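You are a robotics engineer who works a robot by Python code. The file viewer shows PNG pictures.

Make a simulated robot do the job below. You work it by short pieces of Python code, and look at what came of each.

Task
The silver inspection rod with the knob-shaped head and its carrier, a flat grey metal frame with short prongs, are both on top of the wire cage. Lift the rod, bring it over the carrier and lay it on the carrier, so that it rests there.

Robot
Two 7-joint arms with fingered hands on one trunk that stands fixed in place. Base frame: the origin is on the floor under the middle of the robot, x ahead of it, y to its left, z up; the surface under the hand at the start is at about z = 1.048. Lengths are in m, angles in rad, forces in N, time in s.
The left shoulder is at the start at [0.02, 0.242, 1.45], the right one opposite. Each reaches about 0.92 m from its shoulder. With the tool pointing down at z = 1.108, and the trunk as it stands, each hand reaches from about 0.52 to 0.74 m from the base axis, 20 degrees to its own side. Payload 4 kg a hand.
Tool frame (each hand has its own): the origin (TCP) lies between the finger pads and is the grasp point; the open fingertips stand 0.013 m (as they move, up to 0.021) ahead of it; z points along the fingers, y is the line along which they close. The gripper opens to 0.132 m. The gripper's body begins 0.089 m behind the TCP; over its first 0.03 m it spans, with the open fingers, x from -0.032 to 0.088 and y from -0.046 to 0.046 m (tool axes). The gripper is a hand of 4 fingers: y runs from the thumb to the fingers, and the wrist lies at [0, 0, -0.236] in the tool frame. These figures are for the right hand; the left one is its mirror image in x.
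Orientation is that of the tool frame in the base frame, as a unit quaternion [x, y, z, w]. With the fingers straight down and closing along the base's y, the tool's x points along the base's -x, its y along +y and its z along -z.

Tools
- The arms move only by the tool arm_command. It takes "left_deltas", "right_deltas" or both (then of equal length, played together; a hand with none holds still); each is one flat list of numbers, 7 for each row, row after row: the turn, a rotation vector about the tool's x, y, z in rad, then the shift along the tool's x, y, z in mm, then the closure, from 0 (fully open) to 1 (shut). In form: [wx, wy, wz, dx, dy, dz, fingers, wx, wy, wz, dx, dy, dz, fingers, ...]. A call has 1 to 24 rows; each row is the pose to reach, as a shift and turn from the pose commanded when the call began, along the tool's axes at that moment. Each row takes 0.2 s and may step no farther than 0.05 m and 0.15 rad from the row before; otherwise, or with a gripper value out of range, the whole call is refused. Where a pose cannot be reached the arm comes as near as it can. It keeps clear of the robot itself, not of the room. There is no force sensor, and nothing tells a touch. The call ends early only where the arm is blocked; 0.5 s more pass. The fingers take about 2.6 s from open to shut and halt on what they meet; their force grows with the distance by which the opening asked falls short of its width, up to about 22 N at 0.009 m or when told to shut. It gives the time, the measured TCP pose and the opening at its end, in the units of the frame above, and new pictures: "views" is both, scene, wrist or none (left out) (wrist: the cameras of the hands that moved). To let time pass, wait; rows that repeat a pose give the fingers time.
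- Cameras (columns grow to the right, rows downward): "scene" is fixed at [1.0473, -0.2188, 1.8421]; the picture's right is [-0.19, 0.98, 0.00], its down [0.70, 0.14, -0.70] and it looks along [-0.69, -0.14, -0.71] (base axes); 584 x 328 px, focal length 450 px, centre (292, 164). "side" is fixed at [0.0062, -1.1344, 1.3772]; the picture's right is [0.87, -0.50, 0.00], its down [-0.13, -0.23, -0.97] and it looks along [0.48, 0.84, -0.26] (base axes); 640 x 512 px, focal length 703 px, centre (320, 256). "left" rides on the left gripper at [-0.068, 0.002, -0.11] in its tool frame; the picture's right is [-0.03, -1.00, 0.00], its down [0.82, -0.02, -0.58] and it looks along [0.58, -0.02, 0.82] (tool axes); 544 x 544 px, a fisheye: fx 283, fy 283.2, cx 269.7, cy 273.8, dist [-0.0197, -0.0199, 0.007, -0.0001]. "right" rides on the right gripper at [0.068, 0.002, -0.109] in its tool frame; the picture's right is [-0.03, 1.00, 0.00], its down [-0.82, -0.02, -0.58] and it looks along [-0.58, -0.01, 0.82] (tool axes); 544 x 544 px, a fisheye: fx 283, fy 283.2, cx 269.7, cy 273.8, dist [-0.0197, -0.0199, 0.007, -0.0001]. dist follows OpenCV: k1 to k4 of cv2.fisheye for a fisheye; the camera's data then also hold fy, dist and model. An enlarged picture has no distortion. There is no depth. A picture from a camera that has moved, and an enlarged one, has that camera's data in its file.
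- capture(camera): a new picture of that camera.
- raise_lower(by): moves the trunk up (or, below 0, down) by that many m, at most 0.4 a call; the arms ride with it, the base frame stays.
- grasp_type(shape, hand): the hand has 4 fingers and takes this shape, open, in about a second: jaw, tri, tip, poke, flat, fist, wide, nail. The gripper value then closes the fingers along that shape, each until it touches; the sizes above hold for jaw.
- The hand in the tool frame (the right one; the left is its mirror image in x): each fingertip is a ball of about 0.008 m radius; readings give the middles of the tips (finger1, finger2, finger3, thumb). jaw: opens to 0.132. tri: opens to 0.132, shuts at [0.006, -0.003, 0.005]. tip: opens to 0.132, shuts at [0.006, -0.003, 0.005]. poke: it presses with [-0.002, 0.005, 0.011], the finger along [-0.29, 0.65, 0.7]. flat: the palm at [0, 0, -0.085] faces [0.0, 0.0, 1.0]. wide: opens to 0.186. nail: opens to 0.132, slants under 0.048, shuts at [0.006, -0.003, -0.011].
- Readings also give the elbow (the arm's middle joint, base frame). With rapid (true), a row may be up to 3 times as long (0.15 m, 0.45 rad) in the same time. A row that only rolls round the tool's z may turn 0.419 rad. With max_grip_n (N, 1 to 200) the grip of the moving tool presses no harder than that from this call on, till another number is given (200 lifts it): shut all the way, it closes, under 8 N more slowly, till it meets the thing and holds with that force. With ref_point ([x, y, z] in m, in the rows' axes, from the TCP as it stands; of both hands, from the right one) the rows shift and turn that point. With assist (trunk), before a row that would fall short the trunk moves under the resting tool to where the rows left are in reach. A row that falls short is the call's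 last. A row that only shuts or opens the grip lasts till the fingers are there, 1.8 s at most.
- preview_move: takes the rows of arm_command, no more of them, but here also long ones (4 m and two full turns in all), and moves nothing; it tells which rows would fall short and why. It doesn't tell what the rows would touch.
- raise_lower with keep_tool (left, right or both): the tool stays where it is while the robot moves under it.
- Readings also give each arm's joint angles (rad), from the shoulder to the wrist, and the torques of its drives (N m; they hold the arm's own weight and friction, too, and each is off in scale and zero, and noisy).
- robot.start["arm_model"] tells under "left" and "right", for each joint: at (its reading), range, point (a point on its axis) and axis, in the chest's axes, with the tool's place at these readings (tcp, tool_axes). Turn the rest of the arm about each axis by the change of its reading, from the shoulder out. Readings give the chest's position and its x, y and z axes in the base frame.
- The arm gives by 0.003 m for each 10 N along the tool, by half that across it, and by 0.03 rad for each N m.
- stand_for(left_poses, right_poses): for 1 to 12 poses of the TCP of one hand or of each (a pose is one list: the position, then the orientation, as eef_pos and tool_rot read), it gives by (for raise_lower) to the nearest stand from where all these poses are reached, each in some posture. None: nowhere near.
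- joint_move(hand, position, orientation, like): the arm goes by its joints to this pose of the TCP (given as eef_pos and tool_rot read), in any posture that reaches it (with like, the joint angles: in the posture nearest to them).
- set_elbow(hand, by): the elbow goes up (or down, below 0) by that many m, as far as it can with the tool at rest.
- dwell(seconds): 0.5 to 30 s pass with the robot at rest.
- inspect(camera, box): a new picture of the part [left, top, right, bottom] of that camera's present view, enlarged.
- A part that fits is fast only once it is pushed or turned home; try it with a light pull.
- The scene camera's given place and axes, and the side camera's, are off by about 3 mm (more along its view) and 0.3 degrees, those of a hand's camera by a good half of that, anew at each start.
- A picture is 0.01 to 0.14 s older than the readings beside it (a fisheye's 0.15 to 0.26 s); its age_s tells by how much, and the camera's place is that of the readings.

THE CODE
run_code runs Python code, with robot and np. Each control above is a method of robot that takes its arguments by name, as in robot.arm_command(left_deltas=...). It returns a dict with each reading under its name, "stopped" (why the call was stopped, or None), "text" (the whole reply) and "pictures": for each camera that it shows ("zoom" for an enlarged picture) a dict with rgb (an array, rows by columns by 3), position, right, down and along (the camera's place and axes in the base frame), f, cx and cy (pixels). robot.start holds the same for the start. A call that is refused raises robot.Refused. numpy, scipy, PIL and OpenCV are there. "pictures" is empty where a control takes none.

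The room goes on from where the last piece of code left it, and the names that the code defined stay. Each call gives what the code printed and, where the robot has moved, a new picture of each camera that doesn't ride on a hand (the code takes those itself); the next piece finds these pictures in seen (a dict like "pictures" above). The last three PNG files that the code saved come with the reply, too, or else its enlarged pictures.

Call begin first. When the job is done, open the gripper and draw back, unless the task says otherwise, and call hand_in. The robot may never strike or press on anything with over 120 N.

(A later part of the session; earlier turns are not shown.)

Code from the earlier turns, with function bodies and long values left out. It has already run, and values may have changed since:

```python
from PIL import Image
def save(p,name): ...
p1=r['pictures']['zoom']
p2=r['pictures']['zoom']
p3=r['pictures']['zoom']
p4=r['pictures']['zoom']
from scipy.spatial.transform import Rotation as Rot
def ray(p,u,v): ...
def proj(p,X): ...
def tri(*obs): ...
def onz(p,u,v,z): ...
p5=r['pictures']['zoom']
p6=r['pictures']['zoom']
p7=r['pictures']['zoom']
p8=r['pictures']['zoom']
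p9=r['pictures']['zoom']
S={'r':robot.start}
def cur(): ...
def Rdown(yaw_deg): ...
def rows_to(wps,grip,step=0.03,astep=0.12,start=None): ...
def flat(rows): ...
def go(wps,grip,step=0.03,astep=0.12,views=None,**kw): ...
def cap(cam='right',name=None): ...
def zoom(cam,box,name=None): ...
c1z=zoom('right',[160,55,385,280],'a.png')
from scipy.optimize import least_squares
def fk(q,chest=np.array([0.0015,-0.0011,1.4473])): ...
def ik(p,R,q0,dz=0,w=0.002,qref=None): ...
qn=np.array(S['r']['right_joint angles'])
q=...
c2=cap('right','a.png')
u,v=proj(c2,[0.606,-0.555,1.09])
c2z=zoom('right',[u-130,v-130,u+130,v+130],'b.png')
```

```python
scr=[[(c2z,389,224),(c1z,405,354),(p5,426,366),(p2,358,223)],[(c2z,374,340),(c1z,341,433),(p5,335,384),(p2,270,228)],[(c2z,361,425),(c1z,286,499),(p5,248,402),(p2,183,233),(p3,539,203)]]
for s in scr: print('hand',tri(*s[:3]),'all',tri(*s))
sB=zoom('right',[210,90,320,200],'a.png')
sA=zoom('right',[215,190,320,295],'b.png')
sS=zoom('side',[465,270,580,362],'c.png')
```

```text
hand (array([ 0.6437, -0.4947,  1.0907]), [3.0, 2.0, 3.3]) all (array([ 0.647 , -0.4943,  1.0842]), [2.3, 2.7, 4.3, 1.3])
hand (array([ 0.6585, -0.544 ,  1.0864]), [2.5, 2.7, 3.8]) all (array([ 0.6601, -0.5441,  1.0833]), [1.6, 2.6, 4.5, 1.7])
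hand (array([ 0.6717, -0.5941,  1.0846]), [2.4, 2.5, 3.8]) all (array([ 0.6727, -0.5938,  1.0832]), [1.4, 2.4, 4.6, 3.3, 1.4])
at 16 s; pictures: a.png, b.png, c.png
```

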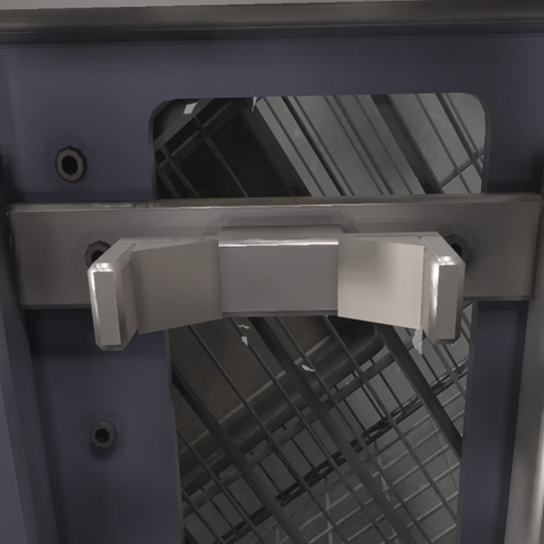

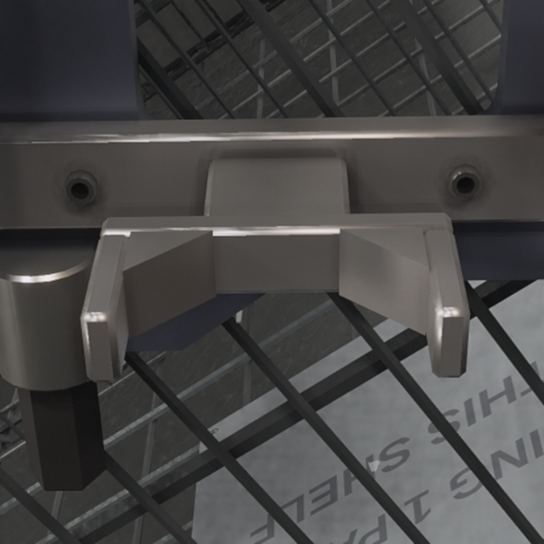

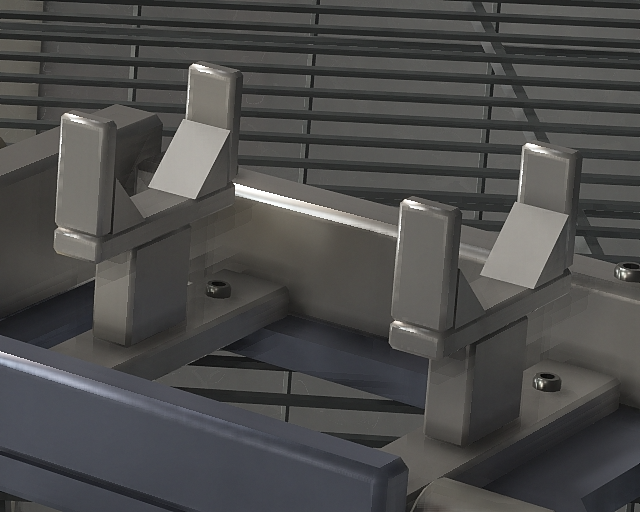

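```python
r=go([([0.31,-0.605,1.19],Rdown(-34))],0,step=0.025)
S['r']=robot.dwell(seconds=0.6); print(cur()[0])
c3=cap('right','a.png')
u,v=proj(c3,[0.30,-0.60,1.07]);print(u,v)
c3z=zoom('right',[u-170,max(0,v-170),u+170,max(0,v-170)+340],'b.png')
```

```text
stopped None pos [ 0.3112 -0.6039  1.1883] err [ 1.2  1.1 -1.7] roterr [-0.463  -0.338   0.3319] open 0.132
 q [0.972, 1.791, -1.154, 1.834, -1.492, 1.365, 2.232] tau [3.15, 7.08, 9.75, -0.52, 0.06, 0.22, 0.05] elbow [-0.0125, -0.596, 1.4897]
[ 0.311  -0.6033  1.1874]
265.1415492454358 168.4788537039885
at 19 s; pictures: scene, side, a.png, b.png
```

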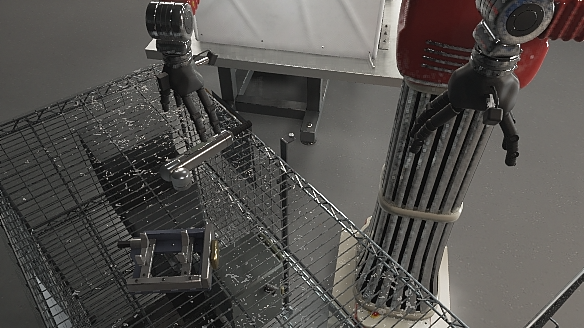

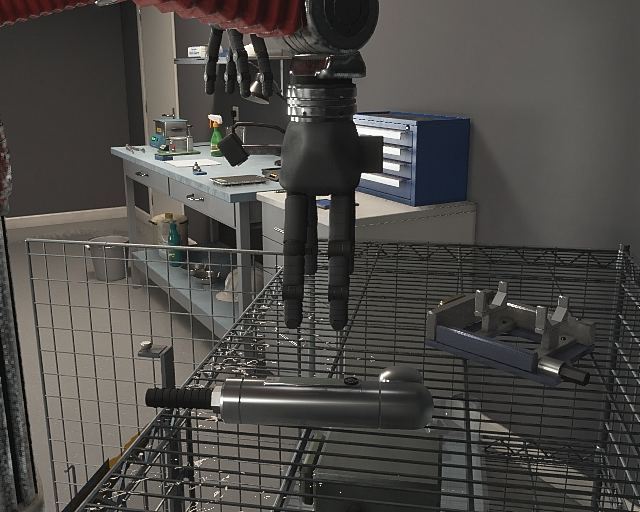

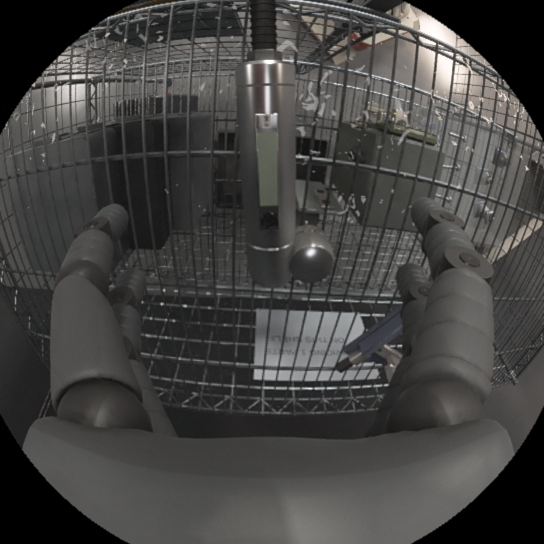

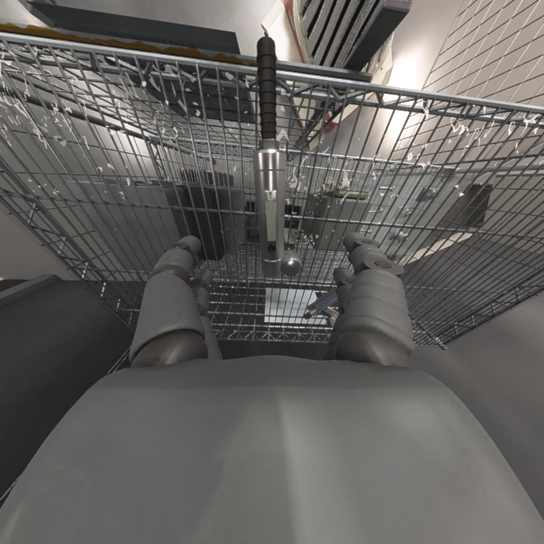

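```python
rH=zoom('right',[225,180,345,300],'a.png')
rT=zoom('right',[215,50,315,150],'b.png')
rS=zoom('side',[200,360,310,445],'c.png')
```

```text
at 19 s; pictures: a.png, b.png, c.png
```

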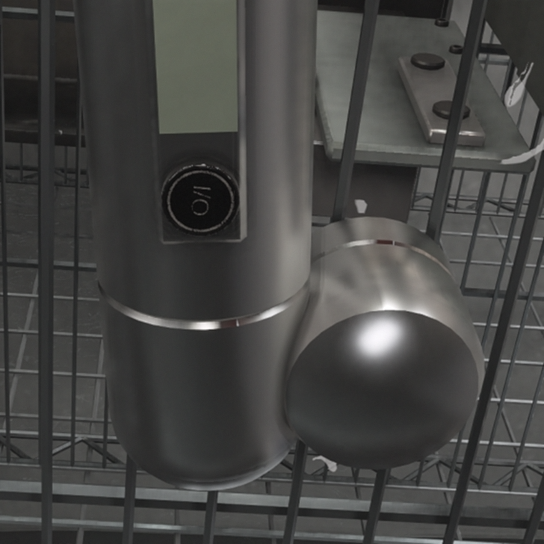

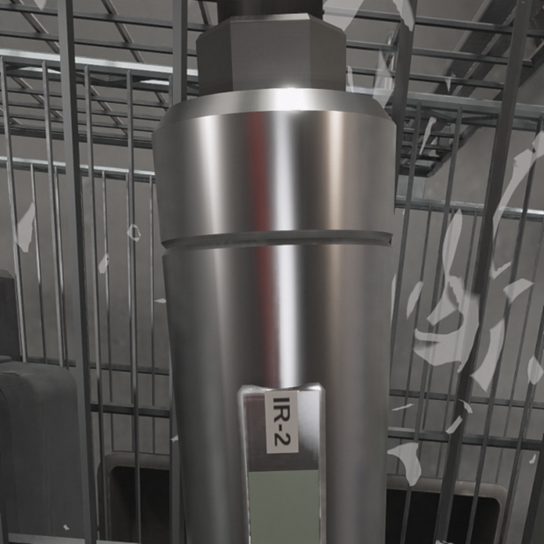

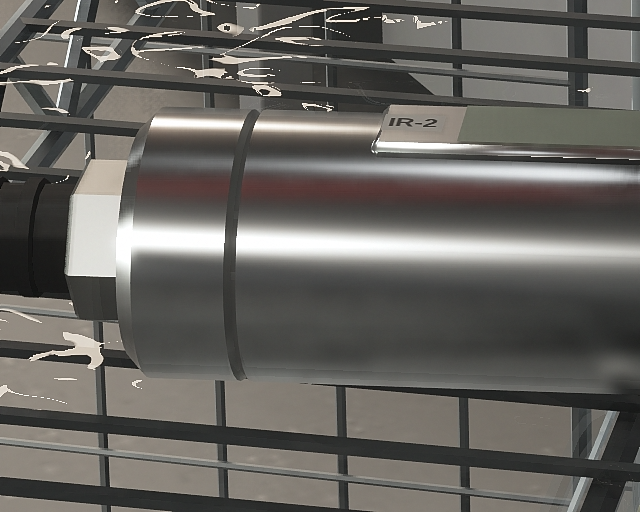

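```python
obs={
'dial':[(rH,200,198),(p8,96,154),(p7,332,43),(p9,234,72)],
'label':[(rT,282,422),(rS,413,122),(p1,335,93),(p6,430,176)],
's0':scr[0],'s1':scr[1],'s2':scr[2]+[(sS,629,267)],
'Bn':[(sB,104,305),(sS,87,118),(p2,337,71),(c1z,241,286),(p5,342,284)],
'Bf':[(sB,450,300),(sS,215,69),(p2,328,143),(c1z,343,362),(p5,378,372)],
'An':[(sA,97,347),(sS,429,203),(p2,203,78),(c1z,152,443),(p5,177,323)],
'Af':[(sA,452,342),(sS,551,149),(p2,187,151),(c1z,243,492),(p5,222,404)],
'sAf':[(sA,465,183),(sS,546,378),(p2,206,211),(c1z,256,457),(p5,246,344)],
}
def kind(p):
    if np.allclose(p['position'],p1['position'],atol=1e-3): return 0
    if np.allclose(p['position'],p3['position'],atol=1e-3): return 1
    return 2
def corr(p,x,extra=None):
    B=np.array([p['right'],p['down'],p['along']]).T
    q=dict(p); t=x[:3].copy(); w=x[3:].copy()
    if extra is not None: t=t+extra[:3]; w=w+extra[3:]
    q['position']=np.array(p['position'])+B@t
    B2=B@Rot.from_rotvec(w).as_matrix()
    q['right'],q['down'],q['along']=B2.T
    return q
print([ (p['right'],p['along']) for p in (c3,rH,rT)])
def BA(obs):
    names=list(obs); hp=[]
    def hid(p):
        for i,h in enumerate(hp):
            if np.allclose(h,p['position'],atol=3e-3): return i
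        hp.append(np.array(p['position'])); return len(hp)-1
    for n in names:
        for o in obs[n]:
            if kind(o[0])==2: hid(o[0])
    X0=np.array([tri(*obs[n])[0] for n in names]); nh=len(hp)
    def f(x):
        C=x[:18].reshape(3,6);E=x[18:18+6*nh].reshape(nh,6);X=x[18+6*nh:].reshape(-1,3);res=[]
        for n,P in zip(names,X):
            for p,u,v in obs[n]:
                k=kind(p); q=corr(p,C[k],E[hid(p)] if k==2 else None)
                res+=list((proj(q,P)-[u,v])/2.0)
        sig=np.array([[.003,.003,.005,.005,.005,.005]]*2+[[.002,.002,.003,.003,.003,.003]])
        return np.r_[res,(C/sig).ravel(),(E/np.array([.0005]*3+[.0015]*3)).ravel()]
    s=least_squares(f,np.r_[np.zeros(18+6*nh),X0.ravel()],x_scale=0.001)
    C=s.x[:18].reshape(3,6);X=s.x[18+6*nh:].reshape(-1,3)
    print('rms',np.sqrt(np.mean(s.fun**2)),'max',np.abs(s.fun).max());print(C*1000);print(s.x[18:18+6*nh].reshape(nh,6)*1000)
    return C,dict(zip(names,X))
C,PX=BA(obs)
for n in PX: print(n,PX[n])
```

```text
[(array([0.5848, 0.8112, 0.0049]), array([ 0.4734, -0.3363, -0.8141])), (array([0.5848, 0.8112, 0.0049]), array([ 0.4734, -0.3363, -0.8141])), (array([0.5848, 0.8112, 0.0049]), array([ 0.4734, -0.3363, -0.8141]))]
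rms 0.5262660698880485 max 2.069993904202363
[[-0.8608 -1.415   4.4024  3.1268 -4.7606 -1.3665]
 [-1.235  -1.3633  3.9505  3.9081  1.0419  0.5518]
 [-0.2066  2.5402  4.9725 -0.5531  2.3683 -1.5551]]
[[-0.0502 -0.2731 -0.2203  0.5872 -0.0622 -0.0659]
 [ 0.0045 -0.0947  0.146   0.5375  0.3794 -0.3542]
 [-0.2755 -0.1971  0.2271  0.2206 -0.2862 -0.1994]
 [ 0.3082  0.7236 -0.0147 -1.4835  0.561   0.2307]]
dial [ 0.3331 -0.6193  1.0972]
label [ 0.2706 -0.5771  1.0953]
s0 [ 0.6462 -0.4971  1.09  ]
s1 [ 0.6591 -0.5454  1.0894]
s2 [ 0.6711 -0.5933  1.0895]
Bn [ 0.5694 -0.5324  1.1225]
Bf [ 0.6194 -0.5194  1.1227]
An [ 0.5897 -0.6092  1.1227]
Af [ 0.6392 -0.5963  1.1225]
sAf [ 0.6464 -0.5947  1.0696]
at 19 s; pictures: none, as the robot has not moved
```

```python
from PIL import ImageDraw
def tips(r=None):
    r=r or S['r']; p=np.array(r['right_eef_pos']);R=Rot.from_quat(r['right_tool_rot'])
    return p+R.apply(np.array(r['right_fingertips']))
def cc(p): return corr(p,C[kind(p)])
def overlay(p,pts,rad,name,useC=True,scale=1):
    q=cc(p) if useC else p
    im=Image.fromarray(p['rgb'].astype(np.uint8)).resize((p['rgb'].shape[1]*scale,p['rgb'].shape[0]*scale),Image.LANCZOS);d=ImageDraw.Draw(im)
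    for X in pts:
        u,v=(proj(q,X)+0.5)*scale; rr=rad*q['f']/((X-q['position'])@q['along'])*scale if rad else 2
        d.ellipse([u-rr,v-rr,u+rr,v+rr],outline=(0,255,0))
    im.save(name)
T=tips();print(T)
t1=zoom('side',[265,250,375,340]); overlay(t1,T,0.008,'a.png')
t2=zoom('scene',[150,85,240,145]); overlay(t2,T,0.008,'b.png',scale=2)
t3=zoom('right',[60,170,200,310]); overlay(t3,T,0.008,'c.png')
```

```text
[[ 0.3378 -0.5321  1.1826]
 [ 0.3674 -0.5527  1.1829]
 [ 0.2851 -0.6743  1.1818]
 [ 0.255  -0.6543  1.1816]]
at 19 s; pictures: a.png, b.png, c.png
```

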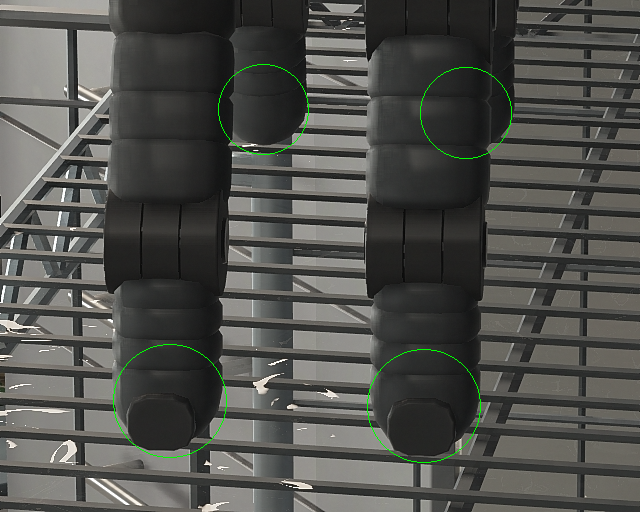

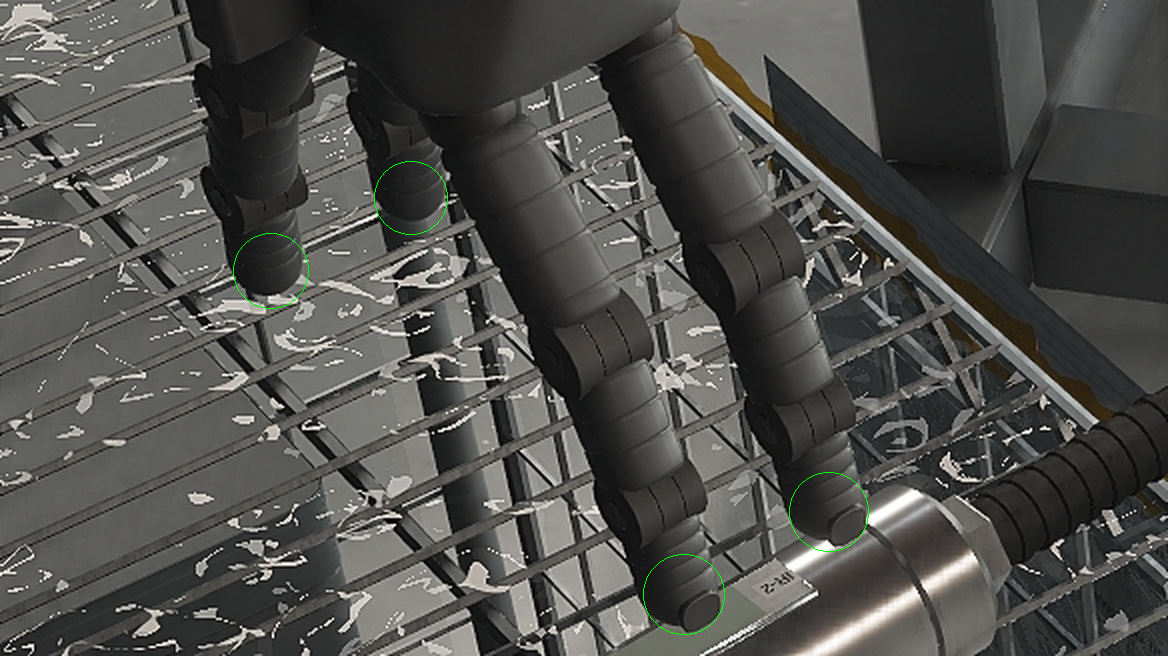

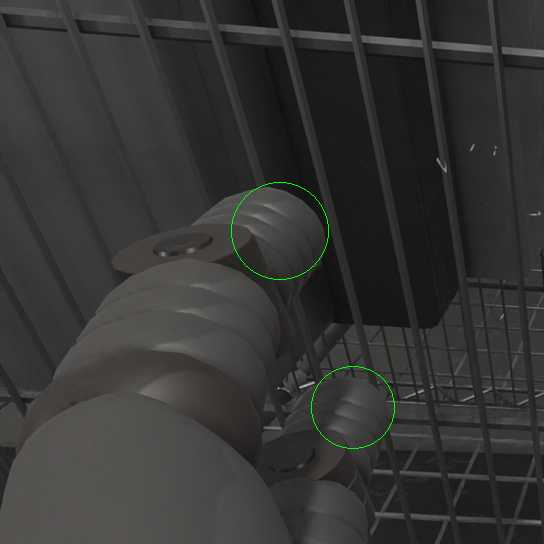

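```python
ctrl=[(t1,T[3],167,394),(t1,T[2],425,398),(t1,T[0],262,100),(t2,T[2],133.2,130.7),(t2,T[3],204.7,93.7),(t2,T[1],340.7,294.7),(t2,T[0],414.2,253.7)]
def BA(obs,ctrl):
    names=list(obs); hp=[]
    def hid(p):
        for i,h in enumerate(hp):
            if np.allclose(h,p['position'],atol=3e-3): return i
        hp.append(np.array(p['position'])); return len(hp)-1
    for n in names:
        for o in obs[n]:
            if kind(o[0])==2: hid(o[0])
    X0=np.array([tri(*obs[n])[0] for n in names]); nh=len(hp)
    def f(x):
        C=x[:18].reshape(3,6);E=x[18:18+6*nh].reshape(nh,6);X=x[18+6*nh:].reshape(-1,3);res=[]
        for n,P in zip(names,X):
            for p,u,v in obs[n]:
                k=kind(p); q=corr(p,C[k],E[hid(p)] if k==2 else None)
                res+=list((proj(q,P)-[u,v])/2.0)
        for p,P,u,v in ctrl:
            res+=list((proj(corr(p,C[kind(p)]),P)-[u,v])/4.0)
        sig=np.array([[.003,.003,.005,.005,.005,.005]]*2+[[.002,.002,.003,.003,.003,.003]])
        return np.r_[res,(C/sig).ravel(),(E/np.array([.0006]*3+[.002]*3)).ravel()]
    s=least_squares(f,np.r_[np.zeros(18+6*nh),X0.ravel()],x_scale=0.001)
    C=s.x[:18].reshape(3,6);X=s.x[18+6*nh:].reshape(-1,3)
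    print('rms',np.sqrt(np.mean(s.fun**2)),'max',np.abs(s.fun).max());print(C*1000);print(s.x[18:18+6*nh].reshape(nh,6)*1000)
    return C,dict(zip(names,X))
C,PX=BA(obs,ctrl)
for n in PX: print(n,PX[n])
# cylinder fit from silhouettes
sil=[(rT,163,240),(rT,392,240),(rT,180,500),(rT,387,500),(rH,77,20),(rH,317,20),(rH,97,280),(rH,310,280),(rS,200,107),(rS,200,377),(p8,200,160),(p8,200,401),(p8,20,396)]
def dl(p,u,v,a,d):
    o,e=ray(cc(p),u,v); n=np.cross(e,d); n/=np.linalg.norm(n); return abs((a-o)@n)
def ax(x): return np.array([0.30,x[0],x[1]]),np.array([np.cos(x[2])*np.cos(x[3]),np.sin(x[2])*np.cos(x[3]),np.sin(x[3])])
s=least_squares(lambda x:[dl(p,u,v,*ax(x))-x[4] for p,u,v in sil],[-0.597,1.072,np.radians(-34),0,0.021],x_scale=0.001)
print(s.x,np.degrees(s.x[2:4]),s.fun*1000); A0,D0=ax(s.x); RAD=s.x[4]
def along(p,u,v):
    o,e=ray(cc(p),u,v); t=np.linalg.lstsq(np.c_[D0,-e],o-A0,rcond=None)[0]; return t[0]
for n,o in [('tail end',(p4,31,283)),('nut start',(p4,165,285)),('body start',(rS,130,243)),('groove1',(rS,245,243)),('groove2',(p8,243,281)),('tip',(p8,519,285)),('knob l',(p8,236,160)),('knob r',(p8,465,160))]:
    print(n,round(along(*o),4))
print('dial s',(PX['dial']-A0)@D0,'label s',(PX['label']-A0)@D0)
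print('knob top',tri((cc(p7),295,150),(cc(p8),350,92),(cc(rH),385,385)))
# saddle heights
for n,o in [('B cham top',[(sB,424,328),(sS,229,128)]),('B cham top2',[(sB,424,247),(sS,183,119)]),('B flat',[(sB,338,312),(sS,195,198)]),('B flat2',[(sB,338,241),(sS,149,187)]),('A flat',[(sA,339,291),(sS,532,288)]),('A chtop',[(sA,428,334),(sS,569,215)]),('wall',[(c2z,96,166),(p3,80,187),(c1z,213,122)]),('wall far',[(c2z,417,160),(sS,158,113),(c1z,452,320)])]:
    print(n,tri(*[(cc(p),u,v) for p,u,v in o]))
```

```text
rms 0.49920999124220244 max 2.0130620850914416
[[-0.9707 -1.1885  4.6942  2.2516 -4.478  -1.6837]
 [-1.3546 -1.1236  4.4533  2.4149  1.332   0.1585]
 [-0.0133  1.8456  6.0392 -0.5567  2.1997 -1.415 ]]
[[-0.0473 -0.2627 -0.2569  0.7129 -0.0599 -0.0947]
 [-0.0533 -0.0635  0.2697  0.556   0.4457 -0.5808]
 [-0.2305 -0.2777  0.2965  0.368  -0.1304 -0.2499]
 [ 0.3299  0.7699 -0.0677 -1.8845  0.7222  0.2965]]
dial [ 0.3333 -0.6192  1.0958]
label [ 0.2708 -0.577   1.0939]
s0 [ 0.6465 -0.497   1.0885]
s1 [ 0.6594 -0.5453  1.088 ]
s2 [ 0.6714 -0.5932  1.088 ]
Bn [ 0.5696 -0.5324  1.121 ]
Bf [ 0.6197 -0.5193  1.1211]
An [ 0.5899 -0.6091  1.1213]
Af [ 0.6395 -0.5963  1.121 ]
sAf [ 0.6467 -0.5947  1.0681]
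[-0.5966  1.0714 -0.594  -0.      0.0218] [-34.0324  -0.001 ] [-0.3831 -0.1918  0.7914  0.2454 -0.3565  0.0602  0.1587  0.1045 -0.1215 -0.1605 -0.1157 -0.1557  0.1247]
tail end -0.1574
nut start -0.092
body start -0.0824
groove1 -0.0634
groove2 0.0677
tip 0.1179
knob l 0.066
knob r 0.108
dial s 0.04026217023889262 label s -0.03519060631339489
knob top (array([ 0.3926, -0.6143,  1.0911]), [0.8, 2.3, 2.2])
B cham top (array([ 0.6192, -0.5255,  1.1091]), [0.4, 0.4])
B cham top2 (array([ 0.6158, -0.5146,  1.1086]), [0.3, 0.3])
B flat (array([ 0.6063, -0.5289,  1.0958]), [0.1, 0.1])
B flat2 (array([ 0.6033, -0.5182,  1.0957]), [0.2, 0.2])
A flat (array([ 0.6263, -0.6061,  1.0958]), [0.0, 0.0])
A chtop (array([ 0.6392, -0.603 ,  1.1087]), [0.2, 0.2])
wall (array([ 0.5234, -0.5062,  1.0933]), [0.3, 0.2, 0.3])
wall far (array([ 0.6459, -0.4741,  1.0937]), [0.9, 1.0, 1.9])
at 19 s; pictures: none, as the robot has not moved
```

```python
print('brass',tri((cc(c2z),197,108),(cc(p3),103,153),(cc(c1z),324,158),(cc(p2),432,101)))
G=A0+0.008*D0; print(G)
r=go([([G[0],G[1],1.125],Rdown(-34))],0.42,step=0.012)
S['r']=r=robot.dwell(seconds=0.8); print(cur()[0],r['right_opening'],r['right_fingertips'])
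c4=cap('right','a.png')
t=zoom('side',[230,300,450,450]); overlay(t,list(tips()),0.008,'b.png')
```

```text
brass (array([ 0.5592, -0.48  ,  1.0921]), [0.6, 2.5, 1.3, 1.4])
[ 0.3066 -0.6011  1.0714]
stopped None pos [ 0.3058 -0.6017  1.1244] err [-0.8298 -0.6068 -0.6   ] roterr [ 0.1765  0.1856 -0.1736] open 0.0754
 q [0.892, 1.752, -1.25, 1.815, -1.539, 1.208, 2.239] tau [3.93, 8.54, 9.13, -0.05, -0.01, 0.08, 0.05] elbow [-0.0001, -0.5964, 1.4797]
[ 0.3046 -0.6011  1.1241] 0.0764 [[0.0174, 0.0458, 0.0041], [-0.0182, 0.0458, 0.0049], [-0.0182, -0.0461, 0.0045], [0.0176, -0.0453, 0.0051]]
at 22 s; pictures: scene, side, a.png, b.png
```

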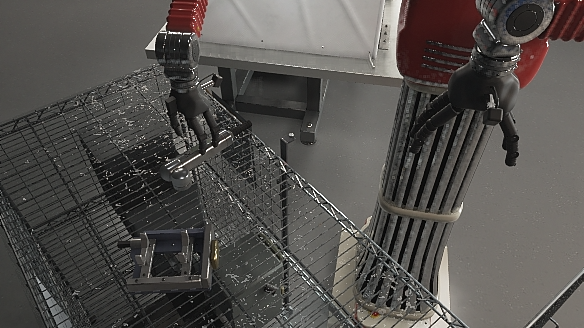

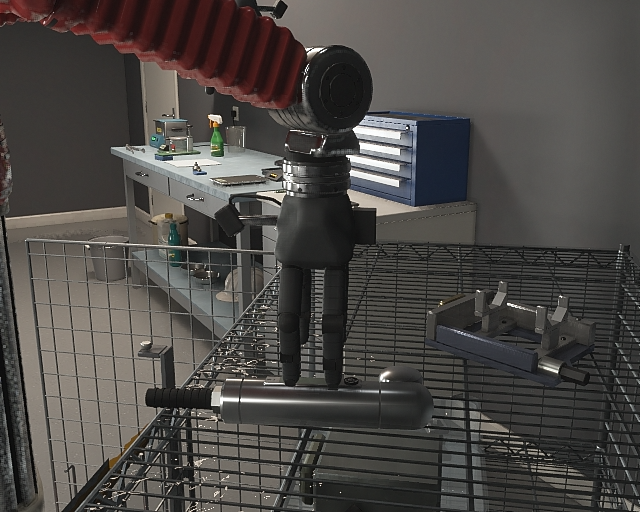

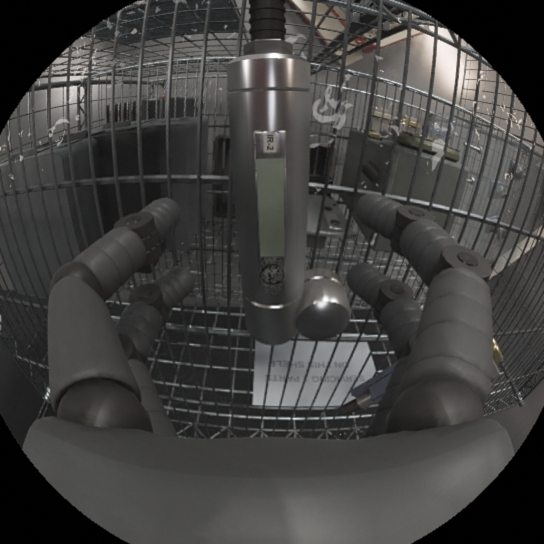

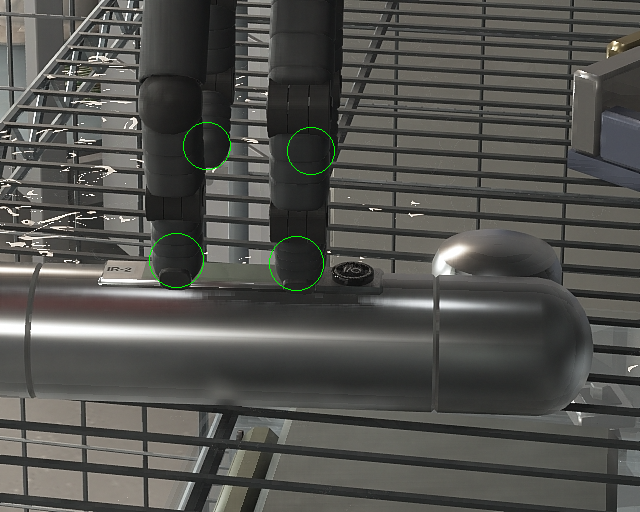

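```python
r=go([([G[0],G[1],1.072],Rdown(-34))],0.42,step=0.008)
S['r']=r=robot.dwell(seconds=0.6); print(cur()[0],r['right_opening'])
p,R=cur(); print('rod in tool',R.inv().apply(G-p)*1000,R.inv().apply(D0))
c5=cap('right','a.png')
t=zoom('side',[230,300,450,450]); overlay(t,list(tips()),0.008,'b.png')
```

```text
stopped None pos [ 0.3058 -0.6035  1.0739] err [-0.8298 -2.4068  1.9   ] roterr [-0.2528 -0.0426 -0.0305] open 0.0764
 q [0.833, 1.696, -1.312, 1.766, -1.574, 1.082, 2.244] tau [4.15, 8.64, 8.64, -0.62, -0.08, 0.11, 0.02] elbow [0.018, -0.594, 1.4656]
[ 0.3085 -0.603   1.0746] 0.0764
rod in tool [2.625  0.5205 3.1855] [-1.     -0.0011  0.0027]
at 24 s; pictures: scene, side, a.png, b.png
```

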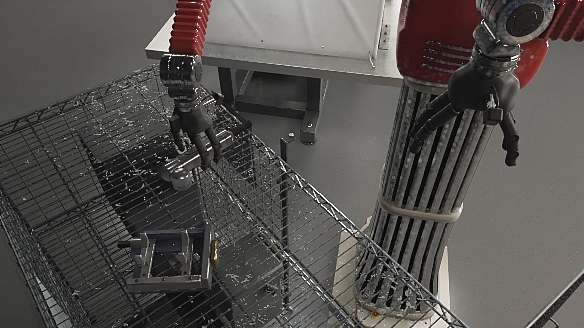

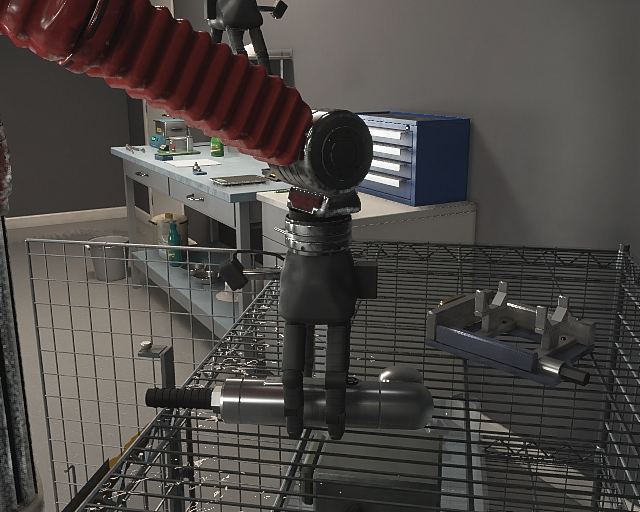

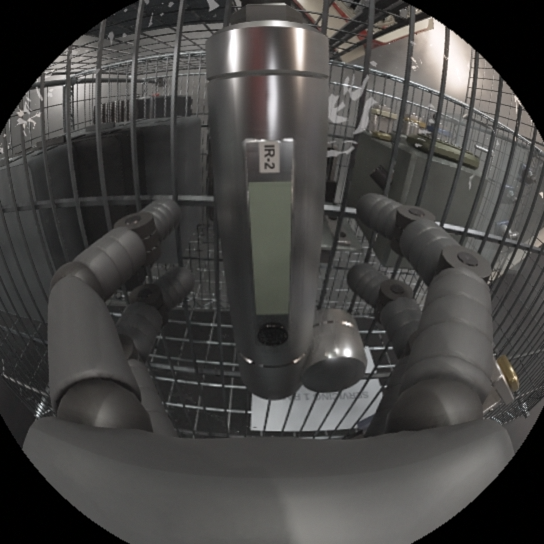

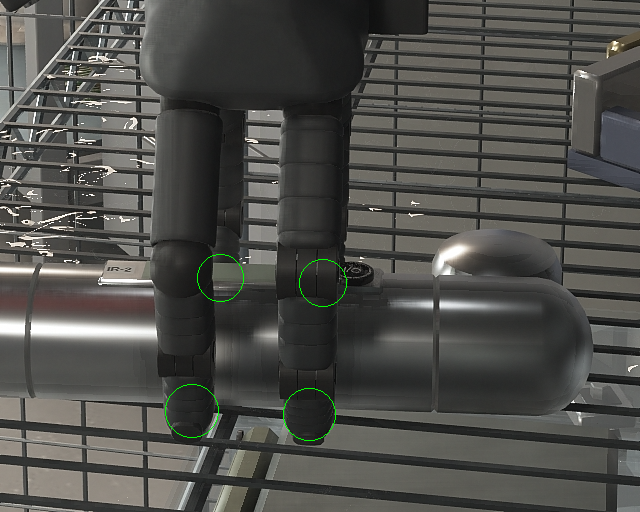

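```python
def rel(rows,**kw):
    r=robot.arm_command(right_deltas=flat(rows),**kw); S['r']=r
    print('stopped',r['stopped'],'pos',cur()[0],'open',r['right_opening'],'tau',r['right_joint torques']); return r
rel([[0,0,0,1.0,0.3,2.5,0.42],[0,0,0,1.0,0.3,2.5,0.5],[0,0,0,1.0,0.3,2.5,0.58]])
tau0=np.array(S['r']['right_joint torques'])
r=rel([[0,0,0,0,0,0,g] for g in (0.63,0.67,0.71,0.76,0.85,1.0)])
S['r']=r=robot.dwell(seconds=0.6); print(cur()[0],r['right_opening'],r['right_fingertips'])
Pg,Rg=cur()
c6=cap('right','a.png')
t=zoom('side',[230,300,450,450]); overlay(t,list(tips()),0.008,'b.png')
```

```text
stopped None pos [ 0.3069 -0.6028  1.0726] open 0.0535 tau [3.82, 9.43, 8.55, -0.15, -0.01, 0.14, 0.05]
stopped None pos [ 0.306  -0.6012  1.0724] open 0.0392 tau [4.64, 10.25, 9.52, -0.6, 0.11, 0.24, 0.0]
[ 0.3058 -0.6016  1.0724] 0.0392 [[0.0177, 0.0266, 0.0049], [-0.0181, 0.026, 0.0044], [-0.0177, -0.0254, 0.0045], [0.0182, -0.0257, 0.0045]]
at 29 s; pictures: scene, side, a.png, b.png
```

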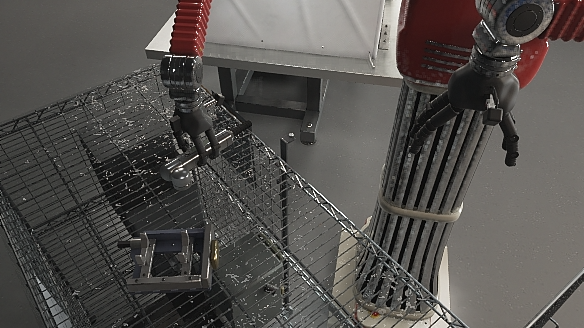

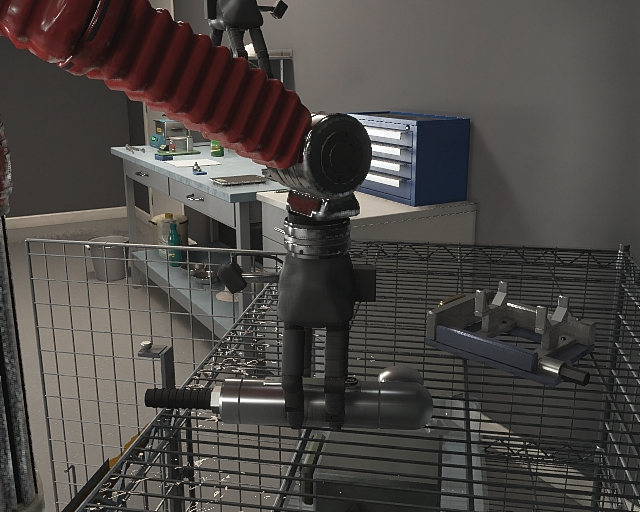

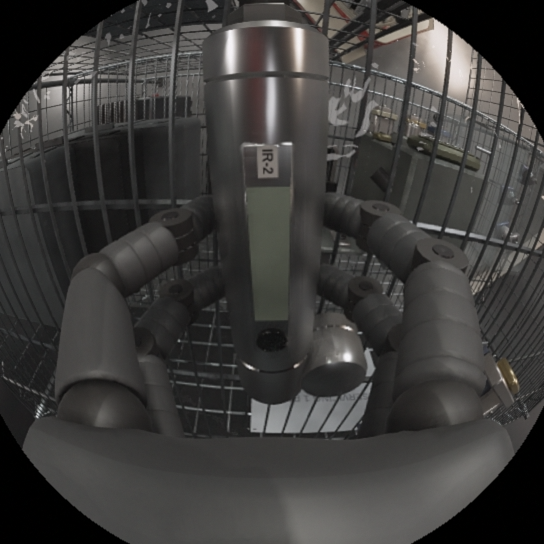

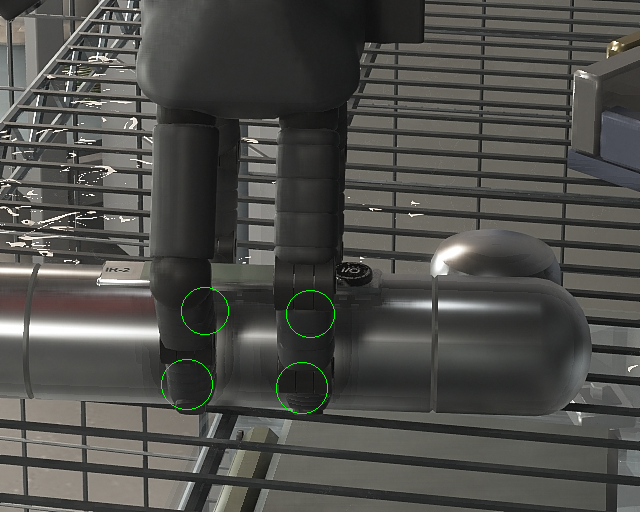

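```python
r=rel([[0,0,0,0,0,-z,1] for z in (2,5,8,11,15)])
S['r']=r=robot.dwell(seconds=1.0); print(cur()[0],cur()[1].as_quat(),r['right_opening'],r['right_fingertips'],r['right_joint torques'])
c7=cap('right','a.png')
t=zoom('side',[130,300,450,450]); overlay(t,list(tips()),0.008,'b.png')
```

```text
stopped None pos [ 0.307  -0.6026  1.0858] open 0.0392 tau [5.07, 9.18, 10.4, -0.49, 0.14, 0.17, 0.02]
[ 0.307  -0.6026  1.0857] [0.2921 0.9564 0.003  0.    ] 0.0392 [[0.0177, 0.0266, 0.0049], [-0.0185, 0.0272, 0.0047], [-0.0177, -0.0254, 0.0045], [0.0182, -0.0257, 0.0045]] [4.44, 9.64, 10.65, -0.33, 0.05, 0.07, 0.03]
at 31 s; pictures: scene, side, a.png, b.png
```

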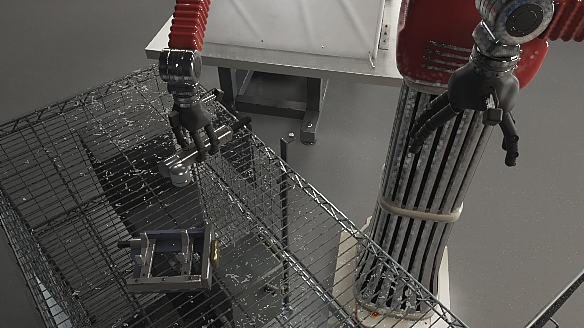

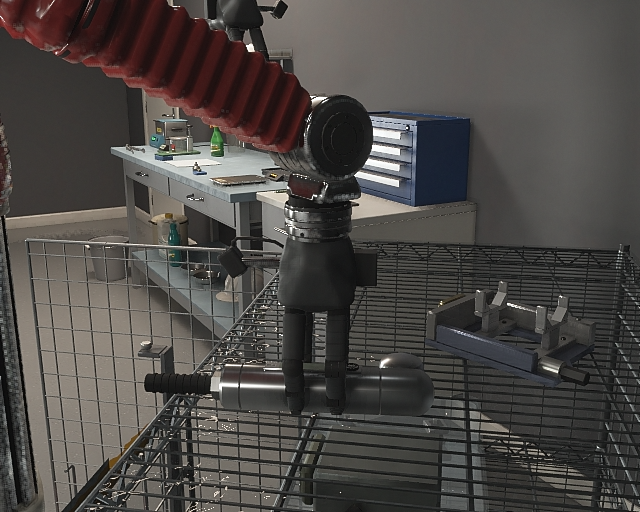

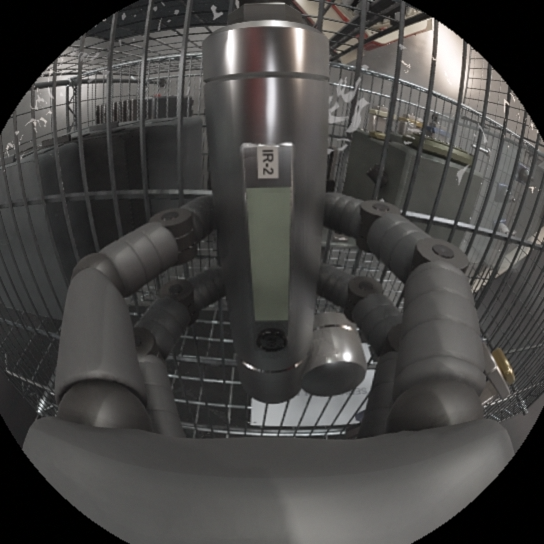

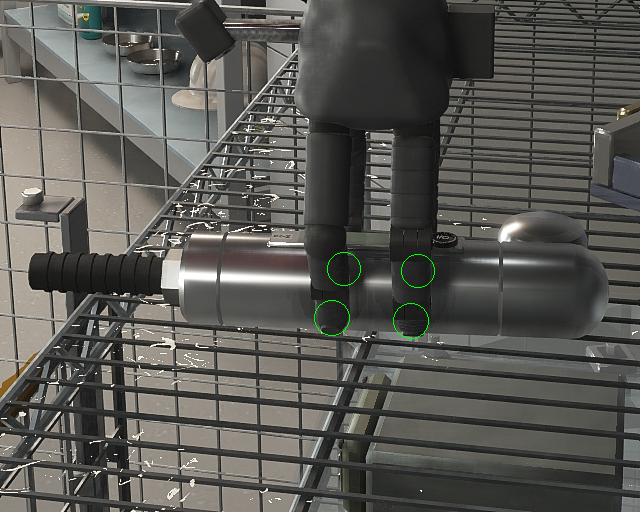

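```python
Mid=np.mean([PX[k] for k in('An','Af','Bn','Bf')],0); YAW=104.55
p,R=cur()
r=go([([p[0],p[1],1.175],Rdown(-34))],1,step=0.015)
w=[([0.45,-0.585,1.175],Rdown(35)),([Mid[0],Mid[1],1.175],Rdown(YAW)),([Mid[0],Mid[1],1.119],Rdown(YAW))]
print(robot.preview_move(right_deltas=flat(rows_to(w,1,step=1,astep=3)))['text'])
r=go(w[:1],1,step=0.015,astep=0.07)
c8=cap('right','a.png')
```

```text
stopped None pos [ 0.3085 -0.6017  1.175 ] err [1.5 0.9 0. ] roterr [ 0.1521 -0.2861 -0.1736] open 0.0392
 q [0.963, 1.785, -1.18, 1.845, -1.513, 1.339, 2.239] tau [3.92, 7.86, 11.59, -0.94, -0.14, 0.18, 0.04] elbow [-0.0129, -0.5924, 1.485]
every row is in reach
right fingertips at the last pose, as now bent (base frame): [[0.582, -0.589, 1.114], [0.573, -0.555, 1.114], [0.624, -0.541, 1.115], [0.633, -0.576, 1.115]]
stopped None pos [ 0.4496 -0.5839  1.1758] err [-0.4  1.1  0.8] roterr [0.0059 0.3624 0.5586] open 0.0016
 q [1.094, 1.34, -1.084, 1.45, -1.682, 1.583, 1.054] tau [8.51, 5.0, 10.49, 1.29, 0.57, -0.4, -0.09] elbow [0.1206, -0.5798, 1.4149]
at 37 s; pictures: scene, side, a.png
```

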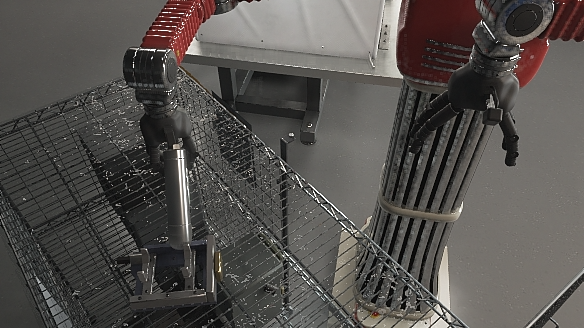

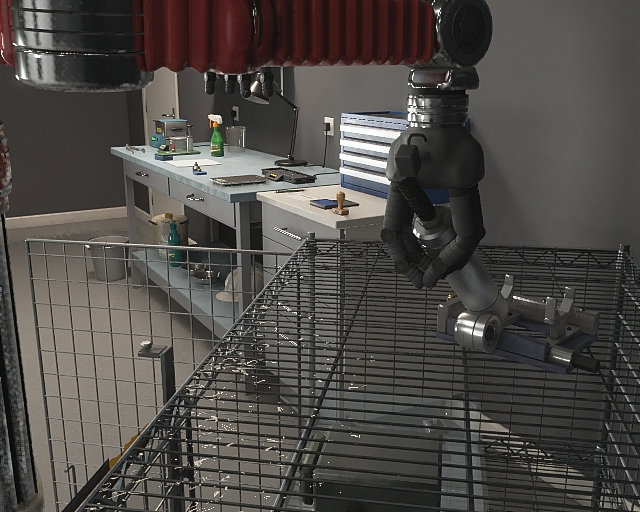

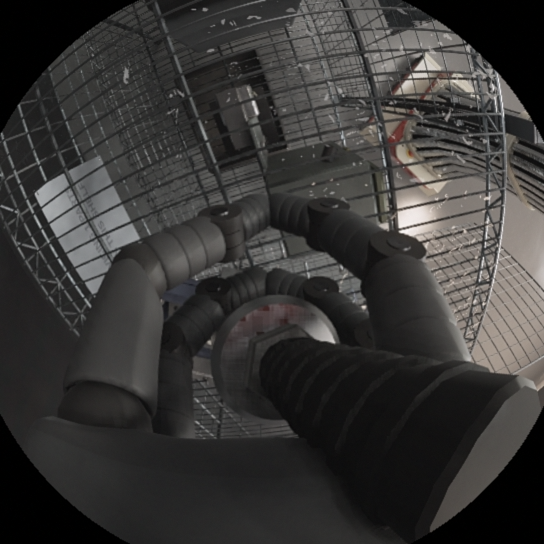

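```python
S['r']=r=robot.dwell(seconds=1.0); print(cur()[0],cur()[1].as_quat(),r['right_opening'],r['right_fingertips'],r['right_joint torques'])
m1=zoom('side',[370,160,620,390],'a.png')
m2=zoom('scene',[110,190,250,320],'b.png')
m3=zoom('side',[425,270,535,365],'c.png')
```

```text
[ 0.4494 -0.5839  1.1758] [-0.2949  0.9555 -0.001  -0.003 ] 0.0018 [[0.0182, 0.0058, 0.0038], [-0.0175, 0.004, 0.0002], [-0.0179, -0.0066, 0.0029], [0.0177, -0.0049, 0.0042]] [9.25, 4.98, 10.82, 0.87, 0.63, -0.2, -0.08]
at 38 s; pictures: scene, side, a.png, b.png, c.png
```

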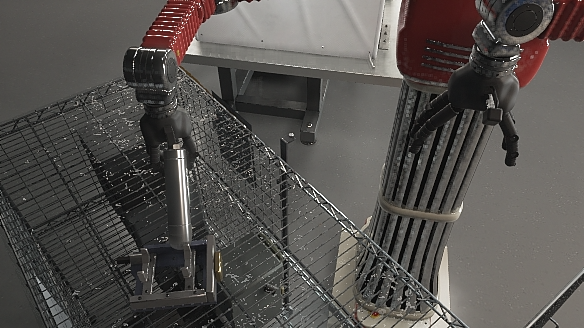

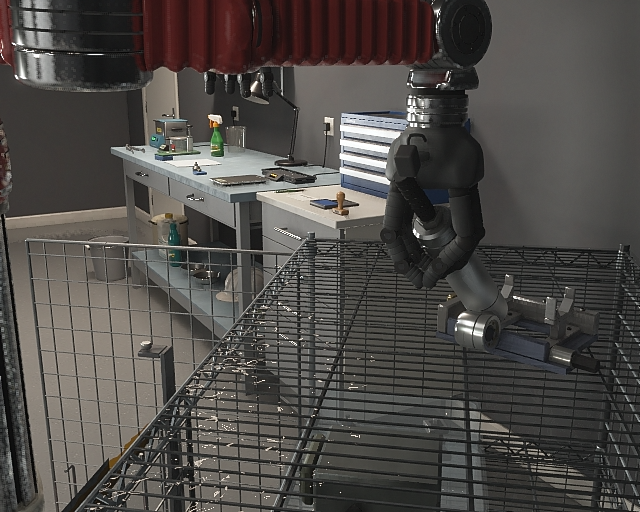

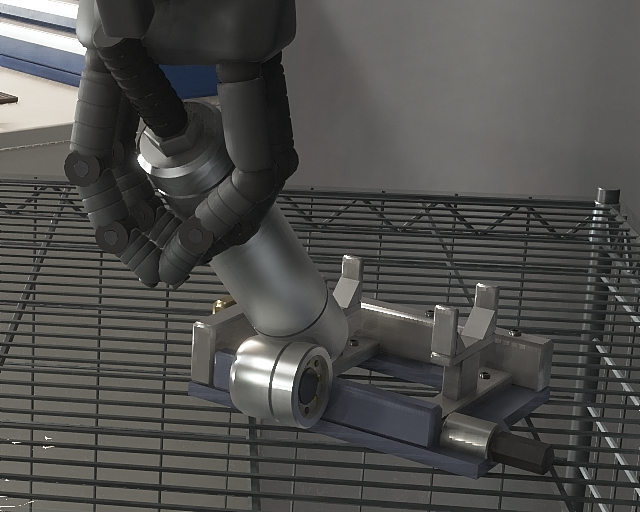

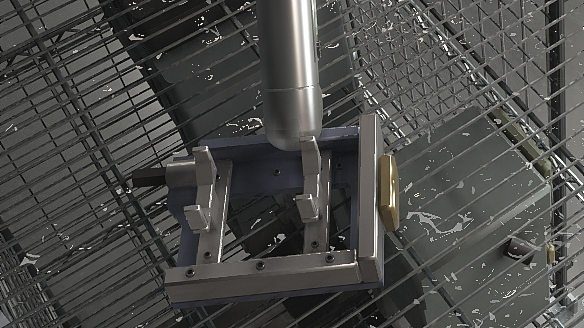

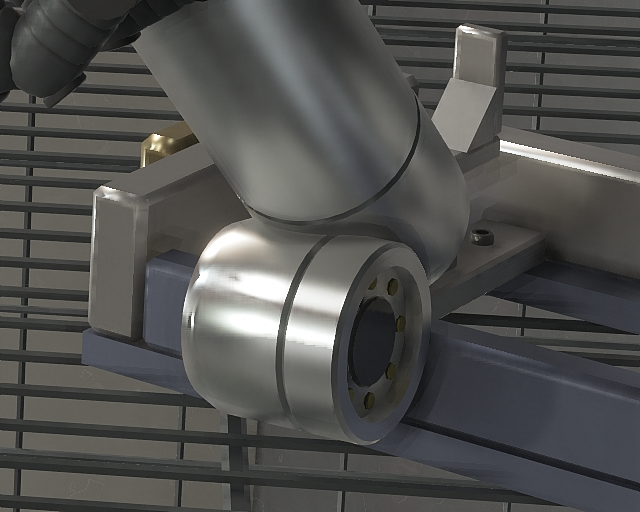

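```python
def T2(*o): return tri(*[(cc(p),u,v) for p,u,v in o])
An=T2((m2,200,150),(m1,446,309));Af=T2((m2,192,208),(m1,487,286));Bf=T2((m2,304,197),(m1,352,259));Bn=onz(cc(m2),307,140,1.121)
print(An,Af,Bf,Bn)
mid2=(An[0]+Af[0]+Bf[0]+Bn)/4; d=(Bf[0]+Bn-An[0]-Af[0]); print('mid',mid2,'shift',mid2-Mid,'heading',np.degrees(np.arctan2(d[1],d[0])))
m4=zoom('scene',[130,110,240,260],'a.png')
m5=zoom('side',[375,165,495,300],'b.png')
m6=cap('right','c.png')
```

```text
(array([ 0.6232, -0.5929,  1.1203]), [0.1, 0.1]) (array([ 0.671 , -0.5774,  1.121 ]), [0.1, 0.1]) (array([ 0.6463, -0.5018,  1.1203]), [0.0, 0.0]) [ 0.5995 -0.5171  1.121 ]
mid [ 0.635  -0.5473  1.1206] shift [ 0.0303  0.017  -0.0005] heading 107.73540908243484
at 38 s; pictures: a.png, b.png, c.png
```

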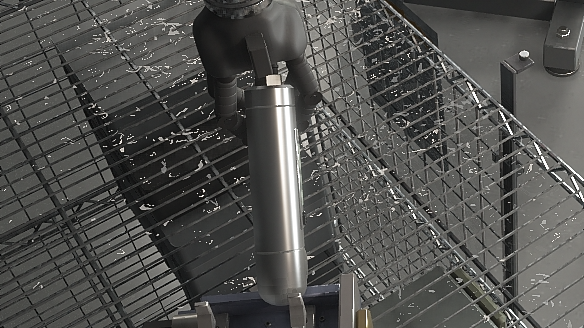

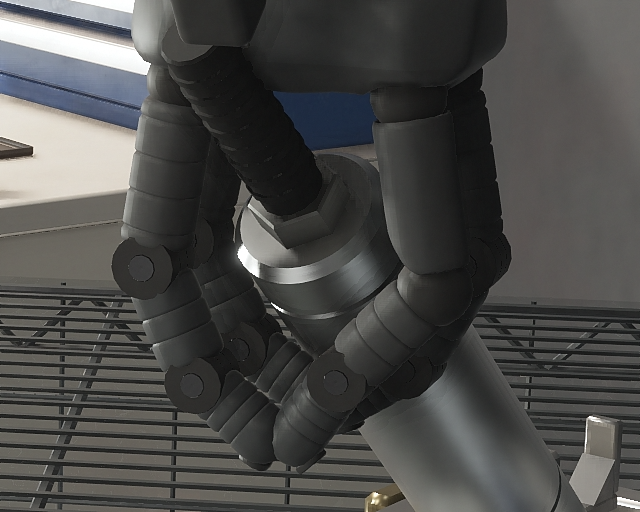

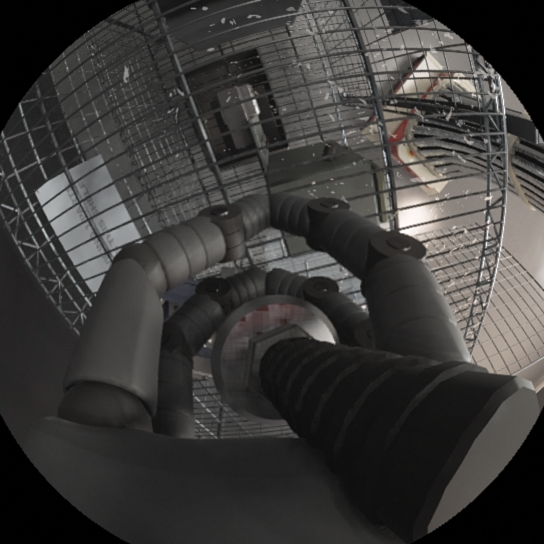

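```python
def rodframe(x):
    # x: origin(3) (s=0), heading, pitch, roll ; axes: a along (to head), l left(knob side), u display
    return x[:3],Rot.from_euler('ZYX',[x[3],x[4],x[5]])
KN=np.array([0.087,0.037,0.0])
def rodpts(x):
    o,R=rodframe(x); P=[]
    th=np.linspace(0,2*np.pi,28,endpoint=False)
    for s_,r_ in [(-0.157,0.009),(-0.092,0.012),(-0.080,RAD),(-0.0634,RAD),(0.0677,RAD),(0.096,RAD)]:
        P+=[[s_,r_*np.cos(t),r_*np.sin(t)] for t in th]
    for h in(-0.0218,-0.012,0.012): P+=[[KN[0]+0.0205*np.cos(t),KN[1]+0.0205*np.sin(t),h] for t in th]
    P+=[[0.118,0,0],[0.0403,0,0.0245],[-0.0352,0,0.0228]]
    return o+R.apply(np.array(P))
def silres(x,sil):
    o,R=rodframe(x);d=R.apply([1,0,0]); return [dl(p,u,v,o,d)-RAD for p,u,v in sil]
def ptres(x,pts):
    o,R=rodframe(x);res=[]
    for p,L,u,v in pts:
        a,e=ray(cc(p),u,v); w=o+R.apply(L)-a; res+=list(w-e*(w@e))
    return res
sil=[(m4,244,105),(m4,254,250),(m4,295,105),(m4,305,250),(m5,272,305),(m5,385,475),(m5,490,345),(m5,550,452),(m3,150,55),(m3,240,195),(m3,365,10),(m3,417,100)]
pts=[(m6,[-0.0824,0,0],275,357),(m5,[-0.157,0,0],187,40),(m3,[0.087,0.037,-0.0218],383,343)]
s=least_squares(lambda x:np.r_[silres(x,sil),0.5*np.array(ptres(x,pts))],[0.51,-0.55,1.16,0.4,0.6,-1.57],x_scale=[.001]*3+[.01]*3)
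X=s.x;print(X[:3],np.degrees(X[3:]),(s.fun*1000).round(1))
P=rodpts(X); print('lowest',P[P[:,2].argmin()])
o,R=rodframe(X);print('knob c',o+R.apply(KN),'tip sphere c',o+R.apply([0.096,0,0]),'body start',o+R.apply([-0.0824,0,0]),'tail',o+R.apply([-0.157,0,0]))
print(tips())
overlay(m1,P,0,'a.png');overlay(m4,P,0,'b.png',scale=2);overlay(m3,P,0,'c.png')
```

```text
[ 0.5095 -0.5613  1.1701] [ 17.1798  44.2789 -93.7317] [ 0.1  0.6  0.9  0.4 -0.2  1.5  1.2 -0.3 -1.6 -0.2 -0.  -0.7  0.1  0.9  0.8  0.4 -0.3  0.1  0.  -0.1 -0.2]
lowest [ 0.5394 -0.5431  1.062 ]
knob c [ 0.5451 -0.5528  1.083 ] tip sphere c [ 0.5752 -0.541   1.1031] body start [ 0.4531 -0.5787  1.2277] tail [ 0.4021 -0.5945  1.2797]
[[ 0.4311 -0.5894  1.1721]
 [ 0.4616 -0.5707  1.1755]
 [ 0.4679 -0.5793  1.1728]
 [ 0.4375 -0.5979  1.1717]]
at 38 s; pictures: a.png, b.png, c.png
```

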